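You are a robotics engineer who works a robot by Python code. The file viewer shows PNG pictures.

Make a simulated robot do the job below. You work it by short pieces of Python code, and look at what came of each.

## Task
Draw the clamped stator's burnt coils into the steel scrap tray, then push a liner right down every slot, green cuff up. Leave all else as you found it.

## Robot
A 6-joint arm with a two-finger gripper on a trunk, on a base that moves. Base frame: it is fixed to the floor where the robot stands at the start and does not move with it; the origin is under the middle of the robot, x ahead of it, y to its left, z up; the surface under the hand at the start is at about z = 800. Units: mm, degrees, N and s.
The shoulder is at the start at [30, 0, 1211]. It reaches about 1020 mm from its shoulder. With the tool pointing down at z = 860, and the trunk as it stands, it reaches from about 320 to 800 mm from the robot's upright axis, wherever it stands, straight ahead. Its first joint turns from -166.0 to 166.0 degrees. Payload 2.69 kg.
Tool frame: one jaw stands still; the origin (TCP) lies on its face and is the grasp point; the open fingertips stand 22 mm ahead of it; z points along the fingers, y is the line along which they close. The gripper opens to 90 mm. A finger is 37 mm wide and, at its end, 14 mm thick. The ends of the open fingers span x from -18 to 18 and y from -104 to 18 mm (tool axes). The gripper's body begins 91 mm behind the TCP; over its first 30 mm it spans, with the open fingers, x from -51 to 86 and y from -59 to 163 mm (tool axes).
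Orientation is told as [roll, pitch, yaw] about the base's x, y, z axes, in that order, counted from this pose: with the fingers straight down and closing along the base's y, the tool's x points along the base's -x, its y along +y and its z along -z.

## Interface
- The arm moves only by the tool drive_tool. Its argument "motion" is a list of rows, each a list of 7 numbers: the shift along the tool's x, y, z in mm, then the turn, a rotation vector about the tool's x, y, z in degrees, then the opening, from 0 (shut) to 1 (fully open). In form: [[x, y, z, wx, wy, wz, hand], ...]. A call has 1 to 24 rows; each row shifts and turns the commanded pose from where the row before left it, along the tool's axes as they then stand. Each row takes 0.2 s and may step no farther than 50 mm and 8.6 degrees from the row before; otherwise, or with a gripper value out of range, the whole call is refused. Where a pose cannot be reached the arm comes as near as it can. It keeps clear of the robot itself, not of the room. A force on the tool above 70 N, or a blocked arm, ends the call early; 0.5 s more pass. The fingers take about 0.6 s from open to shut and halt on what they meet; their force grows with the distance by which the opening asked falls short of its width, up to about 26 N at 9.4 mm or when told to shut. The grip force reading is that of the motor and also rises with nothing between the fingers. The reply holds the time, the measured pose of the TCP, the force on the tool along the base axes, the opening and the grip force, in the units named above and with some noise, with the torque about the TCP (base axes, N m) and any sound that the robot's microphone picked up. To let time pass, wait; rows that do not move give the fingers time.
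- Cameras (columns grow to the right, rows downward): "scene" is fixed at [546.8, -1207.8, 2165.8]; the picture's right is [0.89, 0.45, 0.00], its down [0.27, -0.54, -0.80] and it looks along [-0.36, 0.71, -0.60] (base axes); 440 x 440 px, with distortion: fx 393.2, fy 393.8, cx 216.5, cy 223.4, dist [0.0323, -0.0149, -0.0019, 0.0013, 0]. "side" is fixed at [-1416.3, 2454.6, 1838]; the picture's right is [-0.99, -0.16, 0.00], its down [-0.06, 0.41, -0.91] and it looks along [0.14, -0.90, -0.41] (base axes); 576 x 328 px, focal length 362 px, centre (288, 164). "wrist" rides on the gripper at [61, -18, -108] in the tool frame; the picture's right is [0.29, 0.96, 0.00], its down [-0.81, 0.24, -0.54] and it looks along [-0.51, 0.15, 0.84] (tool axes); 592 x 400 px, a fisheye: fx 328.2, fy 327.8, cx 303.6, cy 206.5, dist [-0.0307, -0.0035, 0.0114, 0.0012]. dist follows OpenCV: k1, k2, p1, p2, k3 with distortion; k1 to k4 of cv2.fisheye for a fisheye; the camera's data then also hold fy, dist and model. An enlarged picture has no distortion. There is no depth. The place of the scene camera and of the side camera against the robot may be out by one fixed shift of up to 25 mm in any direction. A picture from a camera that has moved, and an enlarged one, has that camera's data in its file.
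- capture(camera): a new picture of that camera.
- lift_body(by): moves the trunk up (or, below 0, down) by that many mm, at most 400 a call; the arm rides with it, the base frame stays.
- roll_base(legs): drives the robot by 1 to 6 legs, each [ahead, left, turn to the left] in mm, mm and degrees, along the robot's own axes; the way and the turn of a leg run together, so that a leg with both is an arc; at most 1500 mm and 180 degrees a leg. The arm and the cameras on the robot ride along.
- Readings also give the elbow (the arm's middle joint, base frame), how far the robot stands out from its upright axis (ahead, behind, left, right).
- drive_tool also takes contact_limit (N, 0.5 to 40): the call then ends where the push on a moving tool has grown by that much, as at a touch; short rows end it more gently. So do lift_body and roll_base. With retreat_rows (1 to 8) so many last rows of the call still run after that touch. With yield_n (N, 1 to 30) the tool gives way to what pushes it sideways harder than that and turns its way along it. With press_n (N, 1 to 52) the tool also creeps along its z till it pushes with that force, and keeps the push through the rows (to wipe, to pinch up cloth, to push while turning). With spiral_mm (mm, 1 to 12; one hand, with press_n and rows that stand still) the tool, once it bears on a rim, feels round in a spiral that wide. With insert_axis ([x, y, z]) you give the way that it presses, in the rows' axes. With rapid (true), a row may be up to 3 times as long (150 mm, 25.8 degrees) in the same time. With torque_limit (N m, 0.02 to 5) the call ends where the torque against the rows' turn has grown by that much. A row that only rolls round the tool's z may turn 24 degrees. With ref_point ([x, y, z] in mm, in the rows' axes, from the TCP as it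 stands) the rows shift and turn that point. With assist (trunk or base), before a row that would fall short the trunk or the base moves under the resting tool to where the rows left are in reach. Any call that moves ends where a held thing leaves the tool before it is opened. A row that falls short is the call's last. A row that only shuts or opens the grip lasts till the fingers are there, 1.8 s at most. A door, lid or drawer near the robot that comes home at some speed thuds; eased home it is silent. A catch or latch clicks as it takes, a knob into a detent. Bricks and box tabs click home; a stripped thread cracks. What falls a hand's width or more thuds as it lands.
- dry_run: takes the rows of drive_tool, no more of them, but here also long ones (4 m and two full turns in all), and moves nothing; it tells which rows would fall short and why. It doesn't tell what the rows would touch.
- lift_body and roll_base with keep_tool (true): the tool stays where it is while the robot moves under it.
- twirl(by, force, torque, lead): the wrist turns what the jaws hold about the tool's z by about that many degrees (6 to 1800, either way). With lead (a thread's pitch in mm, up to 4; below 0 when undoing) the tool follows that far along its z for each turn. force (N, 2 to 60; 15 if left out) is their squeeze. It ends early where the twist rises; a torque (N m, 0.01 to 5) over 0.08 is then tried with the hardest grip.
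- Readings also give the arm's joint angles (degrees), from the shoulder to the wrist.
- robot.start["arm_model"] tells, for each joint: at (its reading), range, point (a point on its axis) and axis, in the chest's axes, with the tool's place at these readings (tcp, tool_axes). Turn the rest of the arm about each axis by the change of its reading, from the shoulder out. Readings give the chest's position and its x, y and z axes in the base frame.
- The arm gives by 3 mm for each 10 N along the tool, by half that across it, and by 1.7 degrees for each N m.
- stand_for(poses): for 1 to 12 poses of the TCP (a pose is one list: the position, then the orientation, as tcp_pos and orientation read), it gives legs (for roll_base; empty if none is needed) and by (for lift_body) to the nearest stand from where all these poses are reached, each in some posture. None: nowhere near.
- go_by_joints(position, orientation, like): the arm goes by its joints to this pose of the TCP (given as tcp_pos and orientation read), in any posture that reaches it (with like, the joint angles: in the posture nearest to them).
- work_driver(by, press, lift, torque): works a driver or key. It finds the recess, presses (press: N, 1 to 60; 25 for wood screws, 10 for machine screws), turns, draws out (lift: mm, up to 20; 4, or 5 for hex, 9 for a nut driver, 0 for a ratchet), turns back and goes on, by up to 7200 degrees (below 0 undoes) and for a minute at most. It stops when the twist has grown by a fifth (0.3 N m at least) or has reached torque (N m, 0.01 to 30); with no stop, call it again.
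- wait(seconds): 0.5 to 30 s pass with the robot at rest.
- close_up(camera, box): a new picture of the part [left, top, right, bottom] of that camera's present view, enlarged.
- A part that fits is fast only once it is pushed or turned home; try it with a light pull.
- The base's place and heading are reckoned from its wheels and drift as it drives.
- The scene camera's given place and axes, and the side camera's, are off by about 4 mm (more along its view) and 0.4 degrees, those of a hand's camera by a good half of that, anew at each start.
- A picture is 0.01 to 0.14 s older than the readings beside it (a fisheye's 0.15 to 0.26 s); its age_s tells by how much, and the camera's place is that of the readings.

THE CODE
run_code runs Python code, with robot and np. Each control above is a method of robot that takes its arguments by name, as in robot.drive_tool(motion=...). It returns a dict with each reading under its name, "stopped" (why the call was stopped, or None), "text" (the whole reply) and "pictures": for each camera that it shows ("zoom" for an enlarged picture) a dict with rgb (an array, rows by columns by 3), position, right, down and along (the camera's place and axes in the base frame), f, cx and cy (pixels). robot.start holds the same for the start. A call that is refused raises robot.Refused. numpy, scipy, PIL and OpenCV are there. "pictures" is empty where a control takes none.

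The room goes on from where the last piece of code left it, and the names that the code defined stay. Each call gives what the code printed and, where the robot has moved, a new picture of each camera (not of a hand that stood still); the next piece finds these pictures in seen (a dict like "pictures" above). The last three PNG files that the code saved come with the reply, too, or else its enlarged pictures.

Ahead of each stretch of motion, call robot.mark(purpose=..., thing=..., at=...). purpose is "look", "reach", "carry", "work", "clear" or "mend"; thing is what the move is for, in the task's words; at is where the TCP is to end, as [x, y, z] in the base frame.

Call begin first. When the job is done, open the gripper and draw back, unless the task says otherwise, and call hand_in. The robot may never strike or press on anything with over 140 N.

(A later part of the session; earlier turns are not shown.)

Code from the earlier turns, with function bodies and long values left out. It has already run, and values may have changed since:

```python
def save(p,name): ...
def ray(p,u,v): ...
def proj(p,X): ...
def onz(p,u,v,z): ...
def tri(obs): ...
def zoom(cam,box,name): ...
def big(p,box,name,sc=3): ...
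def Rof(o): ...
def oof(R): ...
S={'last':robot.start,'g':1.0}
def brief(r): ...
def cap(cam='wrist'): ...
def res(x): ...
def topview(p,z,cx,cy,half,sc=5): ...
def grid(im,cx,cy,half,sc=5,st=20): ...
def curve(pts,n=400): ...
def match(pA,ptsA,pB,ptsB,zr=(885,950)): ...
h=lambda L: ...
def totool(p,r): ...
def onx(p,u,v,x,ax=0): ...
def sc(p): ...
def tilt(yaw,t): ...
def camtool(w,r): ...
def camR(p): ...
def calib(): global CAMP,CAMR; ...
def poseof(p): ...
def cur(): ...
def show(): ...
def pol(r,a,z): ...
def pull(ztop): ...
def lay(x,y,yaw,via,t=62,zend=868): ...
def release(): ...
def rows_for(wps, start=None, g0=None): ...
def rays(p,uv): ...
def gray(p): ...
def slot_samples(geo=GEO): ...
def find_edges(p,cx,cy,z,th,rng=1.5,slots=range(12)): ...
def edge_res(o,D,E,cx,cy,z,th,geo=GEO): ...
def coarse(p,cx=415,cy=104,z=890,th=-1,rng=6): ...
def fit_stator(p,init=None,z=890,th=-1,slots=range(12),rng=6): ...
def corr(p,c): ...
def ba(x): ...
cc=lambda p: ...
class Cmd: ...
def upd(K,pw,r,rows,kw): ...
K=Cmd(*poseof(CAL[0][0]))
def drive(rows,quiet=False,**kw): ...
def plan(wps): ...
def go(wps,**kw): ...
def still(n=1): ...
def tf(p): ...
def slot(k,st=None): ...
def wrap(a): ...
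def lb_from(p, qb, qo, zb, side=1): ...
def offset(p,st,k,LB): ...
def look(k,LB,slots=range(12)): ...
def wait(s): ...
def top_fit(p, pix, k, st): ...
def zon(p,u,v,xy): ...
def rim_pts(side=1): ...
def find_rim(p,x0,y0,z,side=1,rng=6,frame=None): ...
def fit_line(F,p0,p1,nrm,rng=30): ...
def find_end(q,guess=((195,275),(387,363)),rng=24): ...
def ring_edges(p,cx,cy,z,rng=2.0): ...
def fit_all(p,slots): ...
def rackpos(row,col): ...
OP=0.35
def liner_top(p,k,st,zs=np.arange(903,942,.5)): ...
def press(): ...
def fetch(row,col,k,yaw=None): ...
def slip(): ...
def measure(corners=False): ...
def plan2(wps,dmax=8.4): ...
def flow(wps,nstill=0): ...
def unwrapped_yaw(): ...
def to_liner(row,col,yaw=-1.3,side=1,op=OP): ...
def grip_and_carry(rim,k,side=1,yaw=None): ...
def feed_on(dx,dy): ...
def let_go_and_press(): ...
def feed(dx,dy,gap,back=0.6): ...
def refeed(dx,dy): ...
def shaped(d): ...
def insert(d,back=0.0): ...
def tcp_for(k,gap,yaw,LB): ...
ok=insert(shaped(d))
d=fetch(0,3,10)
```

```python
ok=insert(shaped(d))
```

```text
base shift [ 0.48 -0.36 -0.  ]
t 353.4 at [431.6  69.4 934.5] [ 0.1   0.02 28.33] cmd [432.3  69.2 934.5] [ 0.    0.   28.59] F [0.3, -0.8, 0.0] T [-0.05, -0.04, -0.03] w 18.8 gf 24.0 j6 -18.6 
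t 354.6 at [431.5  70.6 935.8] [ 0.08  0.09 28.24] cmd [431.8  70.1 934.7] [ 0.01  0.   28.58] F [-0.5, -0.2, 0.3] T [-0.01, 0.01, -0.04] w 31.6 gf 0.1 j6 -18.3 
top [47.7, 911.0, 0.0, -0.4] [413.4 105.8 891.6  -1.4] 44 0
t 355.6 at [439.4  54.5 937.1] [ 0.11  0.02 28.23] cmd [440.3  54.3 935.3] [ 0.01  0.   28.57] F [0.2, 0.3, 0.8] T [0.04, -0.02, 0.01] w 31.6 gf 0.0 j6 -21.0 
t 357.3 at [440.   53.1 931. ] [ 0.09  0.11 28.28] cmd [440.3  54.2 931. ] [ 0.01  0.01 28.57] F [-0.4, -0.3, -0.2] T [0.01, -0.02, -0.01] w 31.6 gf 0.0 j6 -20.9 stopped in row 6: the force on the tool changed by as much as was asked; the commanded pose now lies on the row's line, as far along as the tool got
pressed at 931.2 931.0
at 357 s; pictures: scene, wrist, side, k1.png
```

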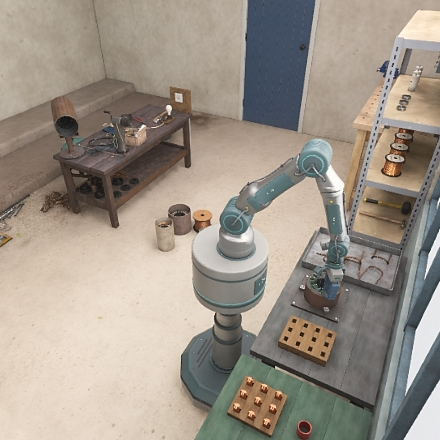

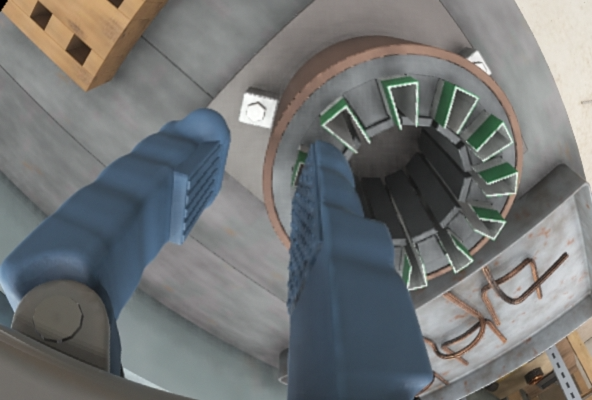

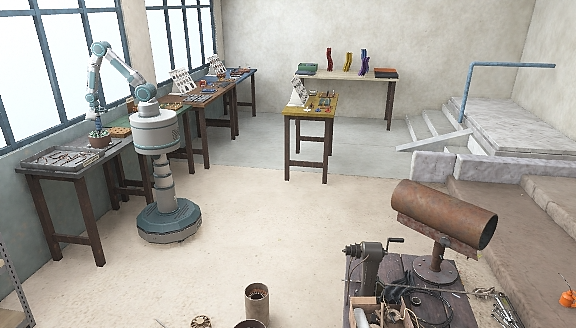

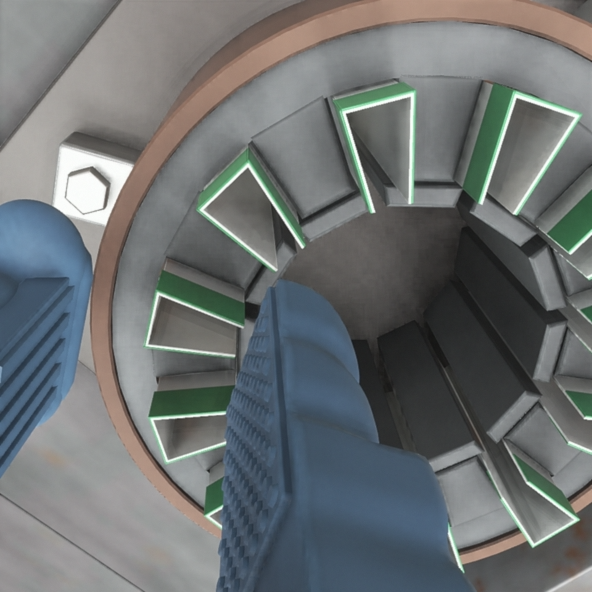

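```python
robot.mark(purpose='clear',thing='liner',at=[420,-70,1060])
P=K.P.copy()
r=flow([([P[0],P[1],955],None,OP,24),([432,10,1020],[0,0,20],1.0,40),([420,-70,1060],[0,0,10],1.0,30)],2)
c=proj(cc(S['w']),[[413.4,105.3,900]])[0]; print(c)
v1=zoom('wrist',[max(c[0]-70,0),max(c[1]-70,0),min(c[0]+70,592),max(c[1]-70,0)+140],'v1.png')
x,xr,nq,ne=fit_all(v1,[]); print(x.round(1),nq)
print([(k,float(liner_top(v1,k,x,np.arange(903,920,.5))[1])) for k in range(12)])
v2=zoom('scene',[275,220,410,365],'v2.png')
v3=zoom('side',[20,115,135,185],'v3.png')
```

```text
t 359.3 at [ 418.4  -71.1 1059. ] [ 0.06 -0.05 10.12] cmd [ 419.9  -70.1 1059.6] [ 0. -0. 10.] F [0.2, 0.2, -0.3] T [0.0, -0.03, 0.0] w 90.0 gf 0.1 j6 -20.7 mean force: [0.04, -0.67, 0.22]
[460.79010443 180.16991935]
[413.  104.8 892.1  -1.4] 25
[(0, 911.0), (1, 910.5), (2, 910.0), (3, 911.5), (4, 911.0), (5, 911.5), (6, 911.5), (7, 910.5), (8, 911.5), (9, 910.5), (10, 911.5), (11, 911.5)]
at 359 s; pictures: scene, wrist, side, v1.png, v2.png, v3.png
```

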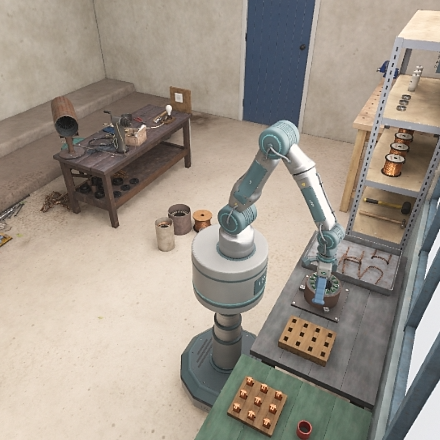

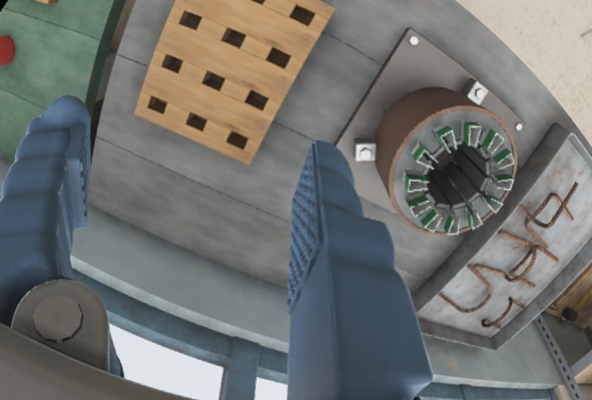

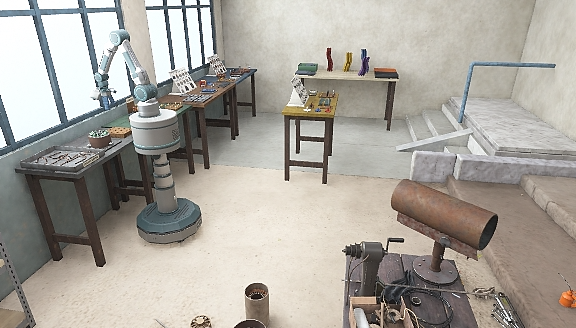

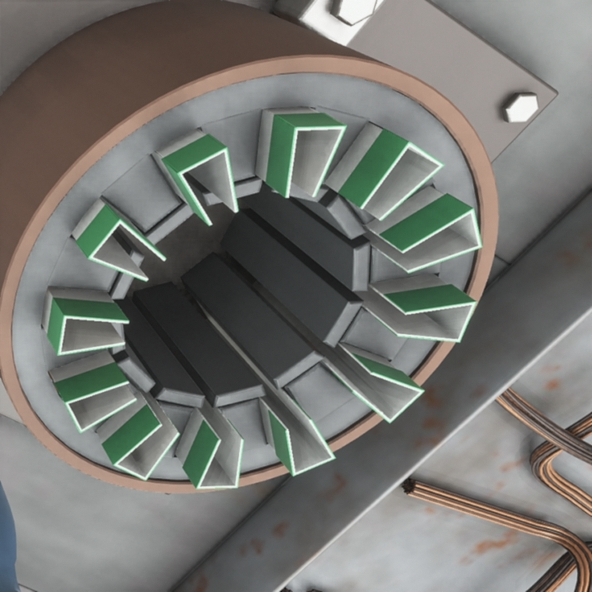

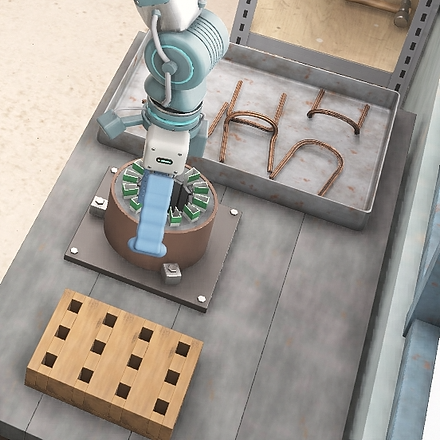

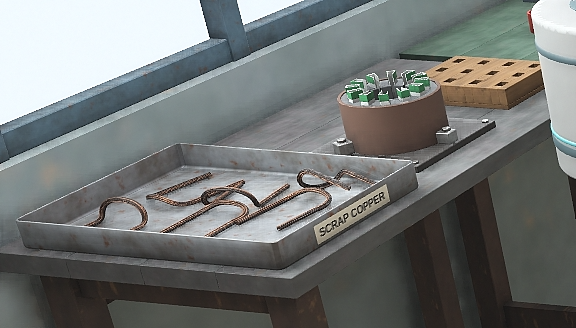

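Request:
hand_in()

```text
Handed in.
```

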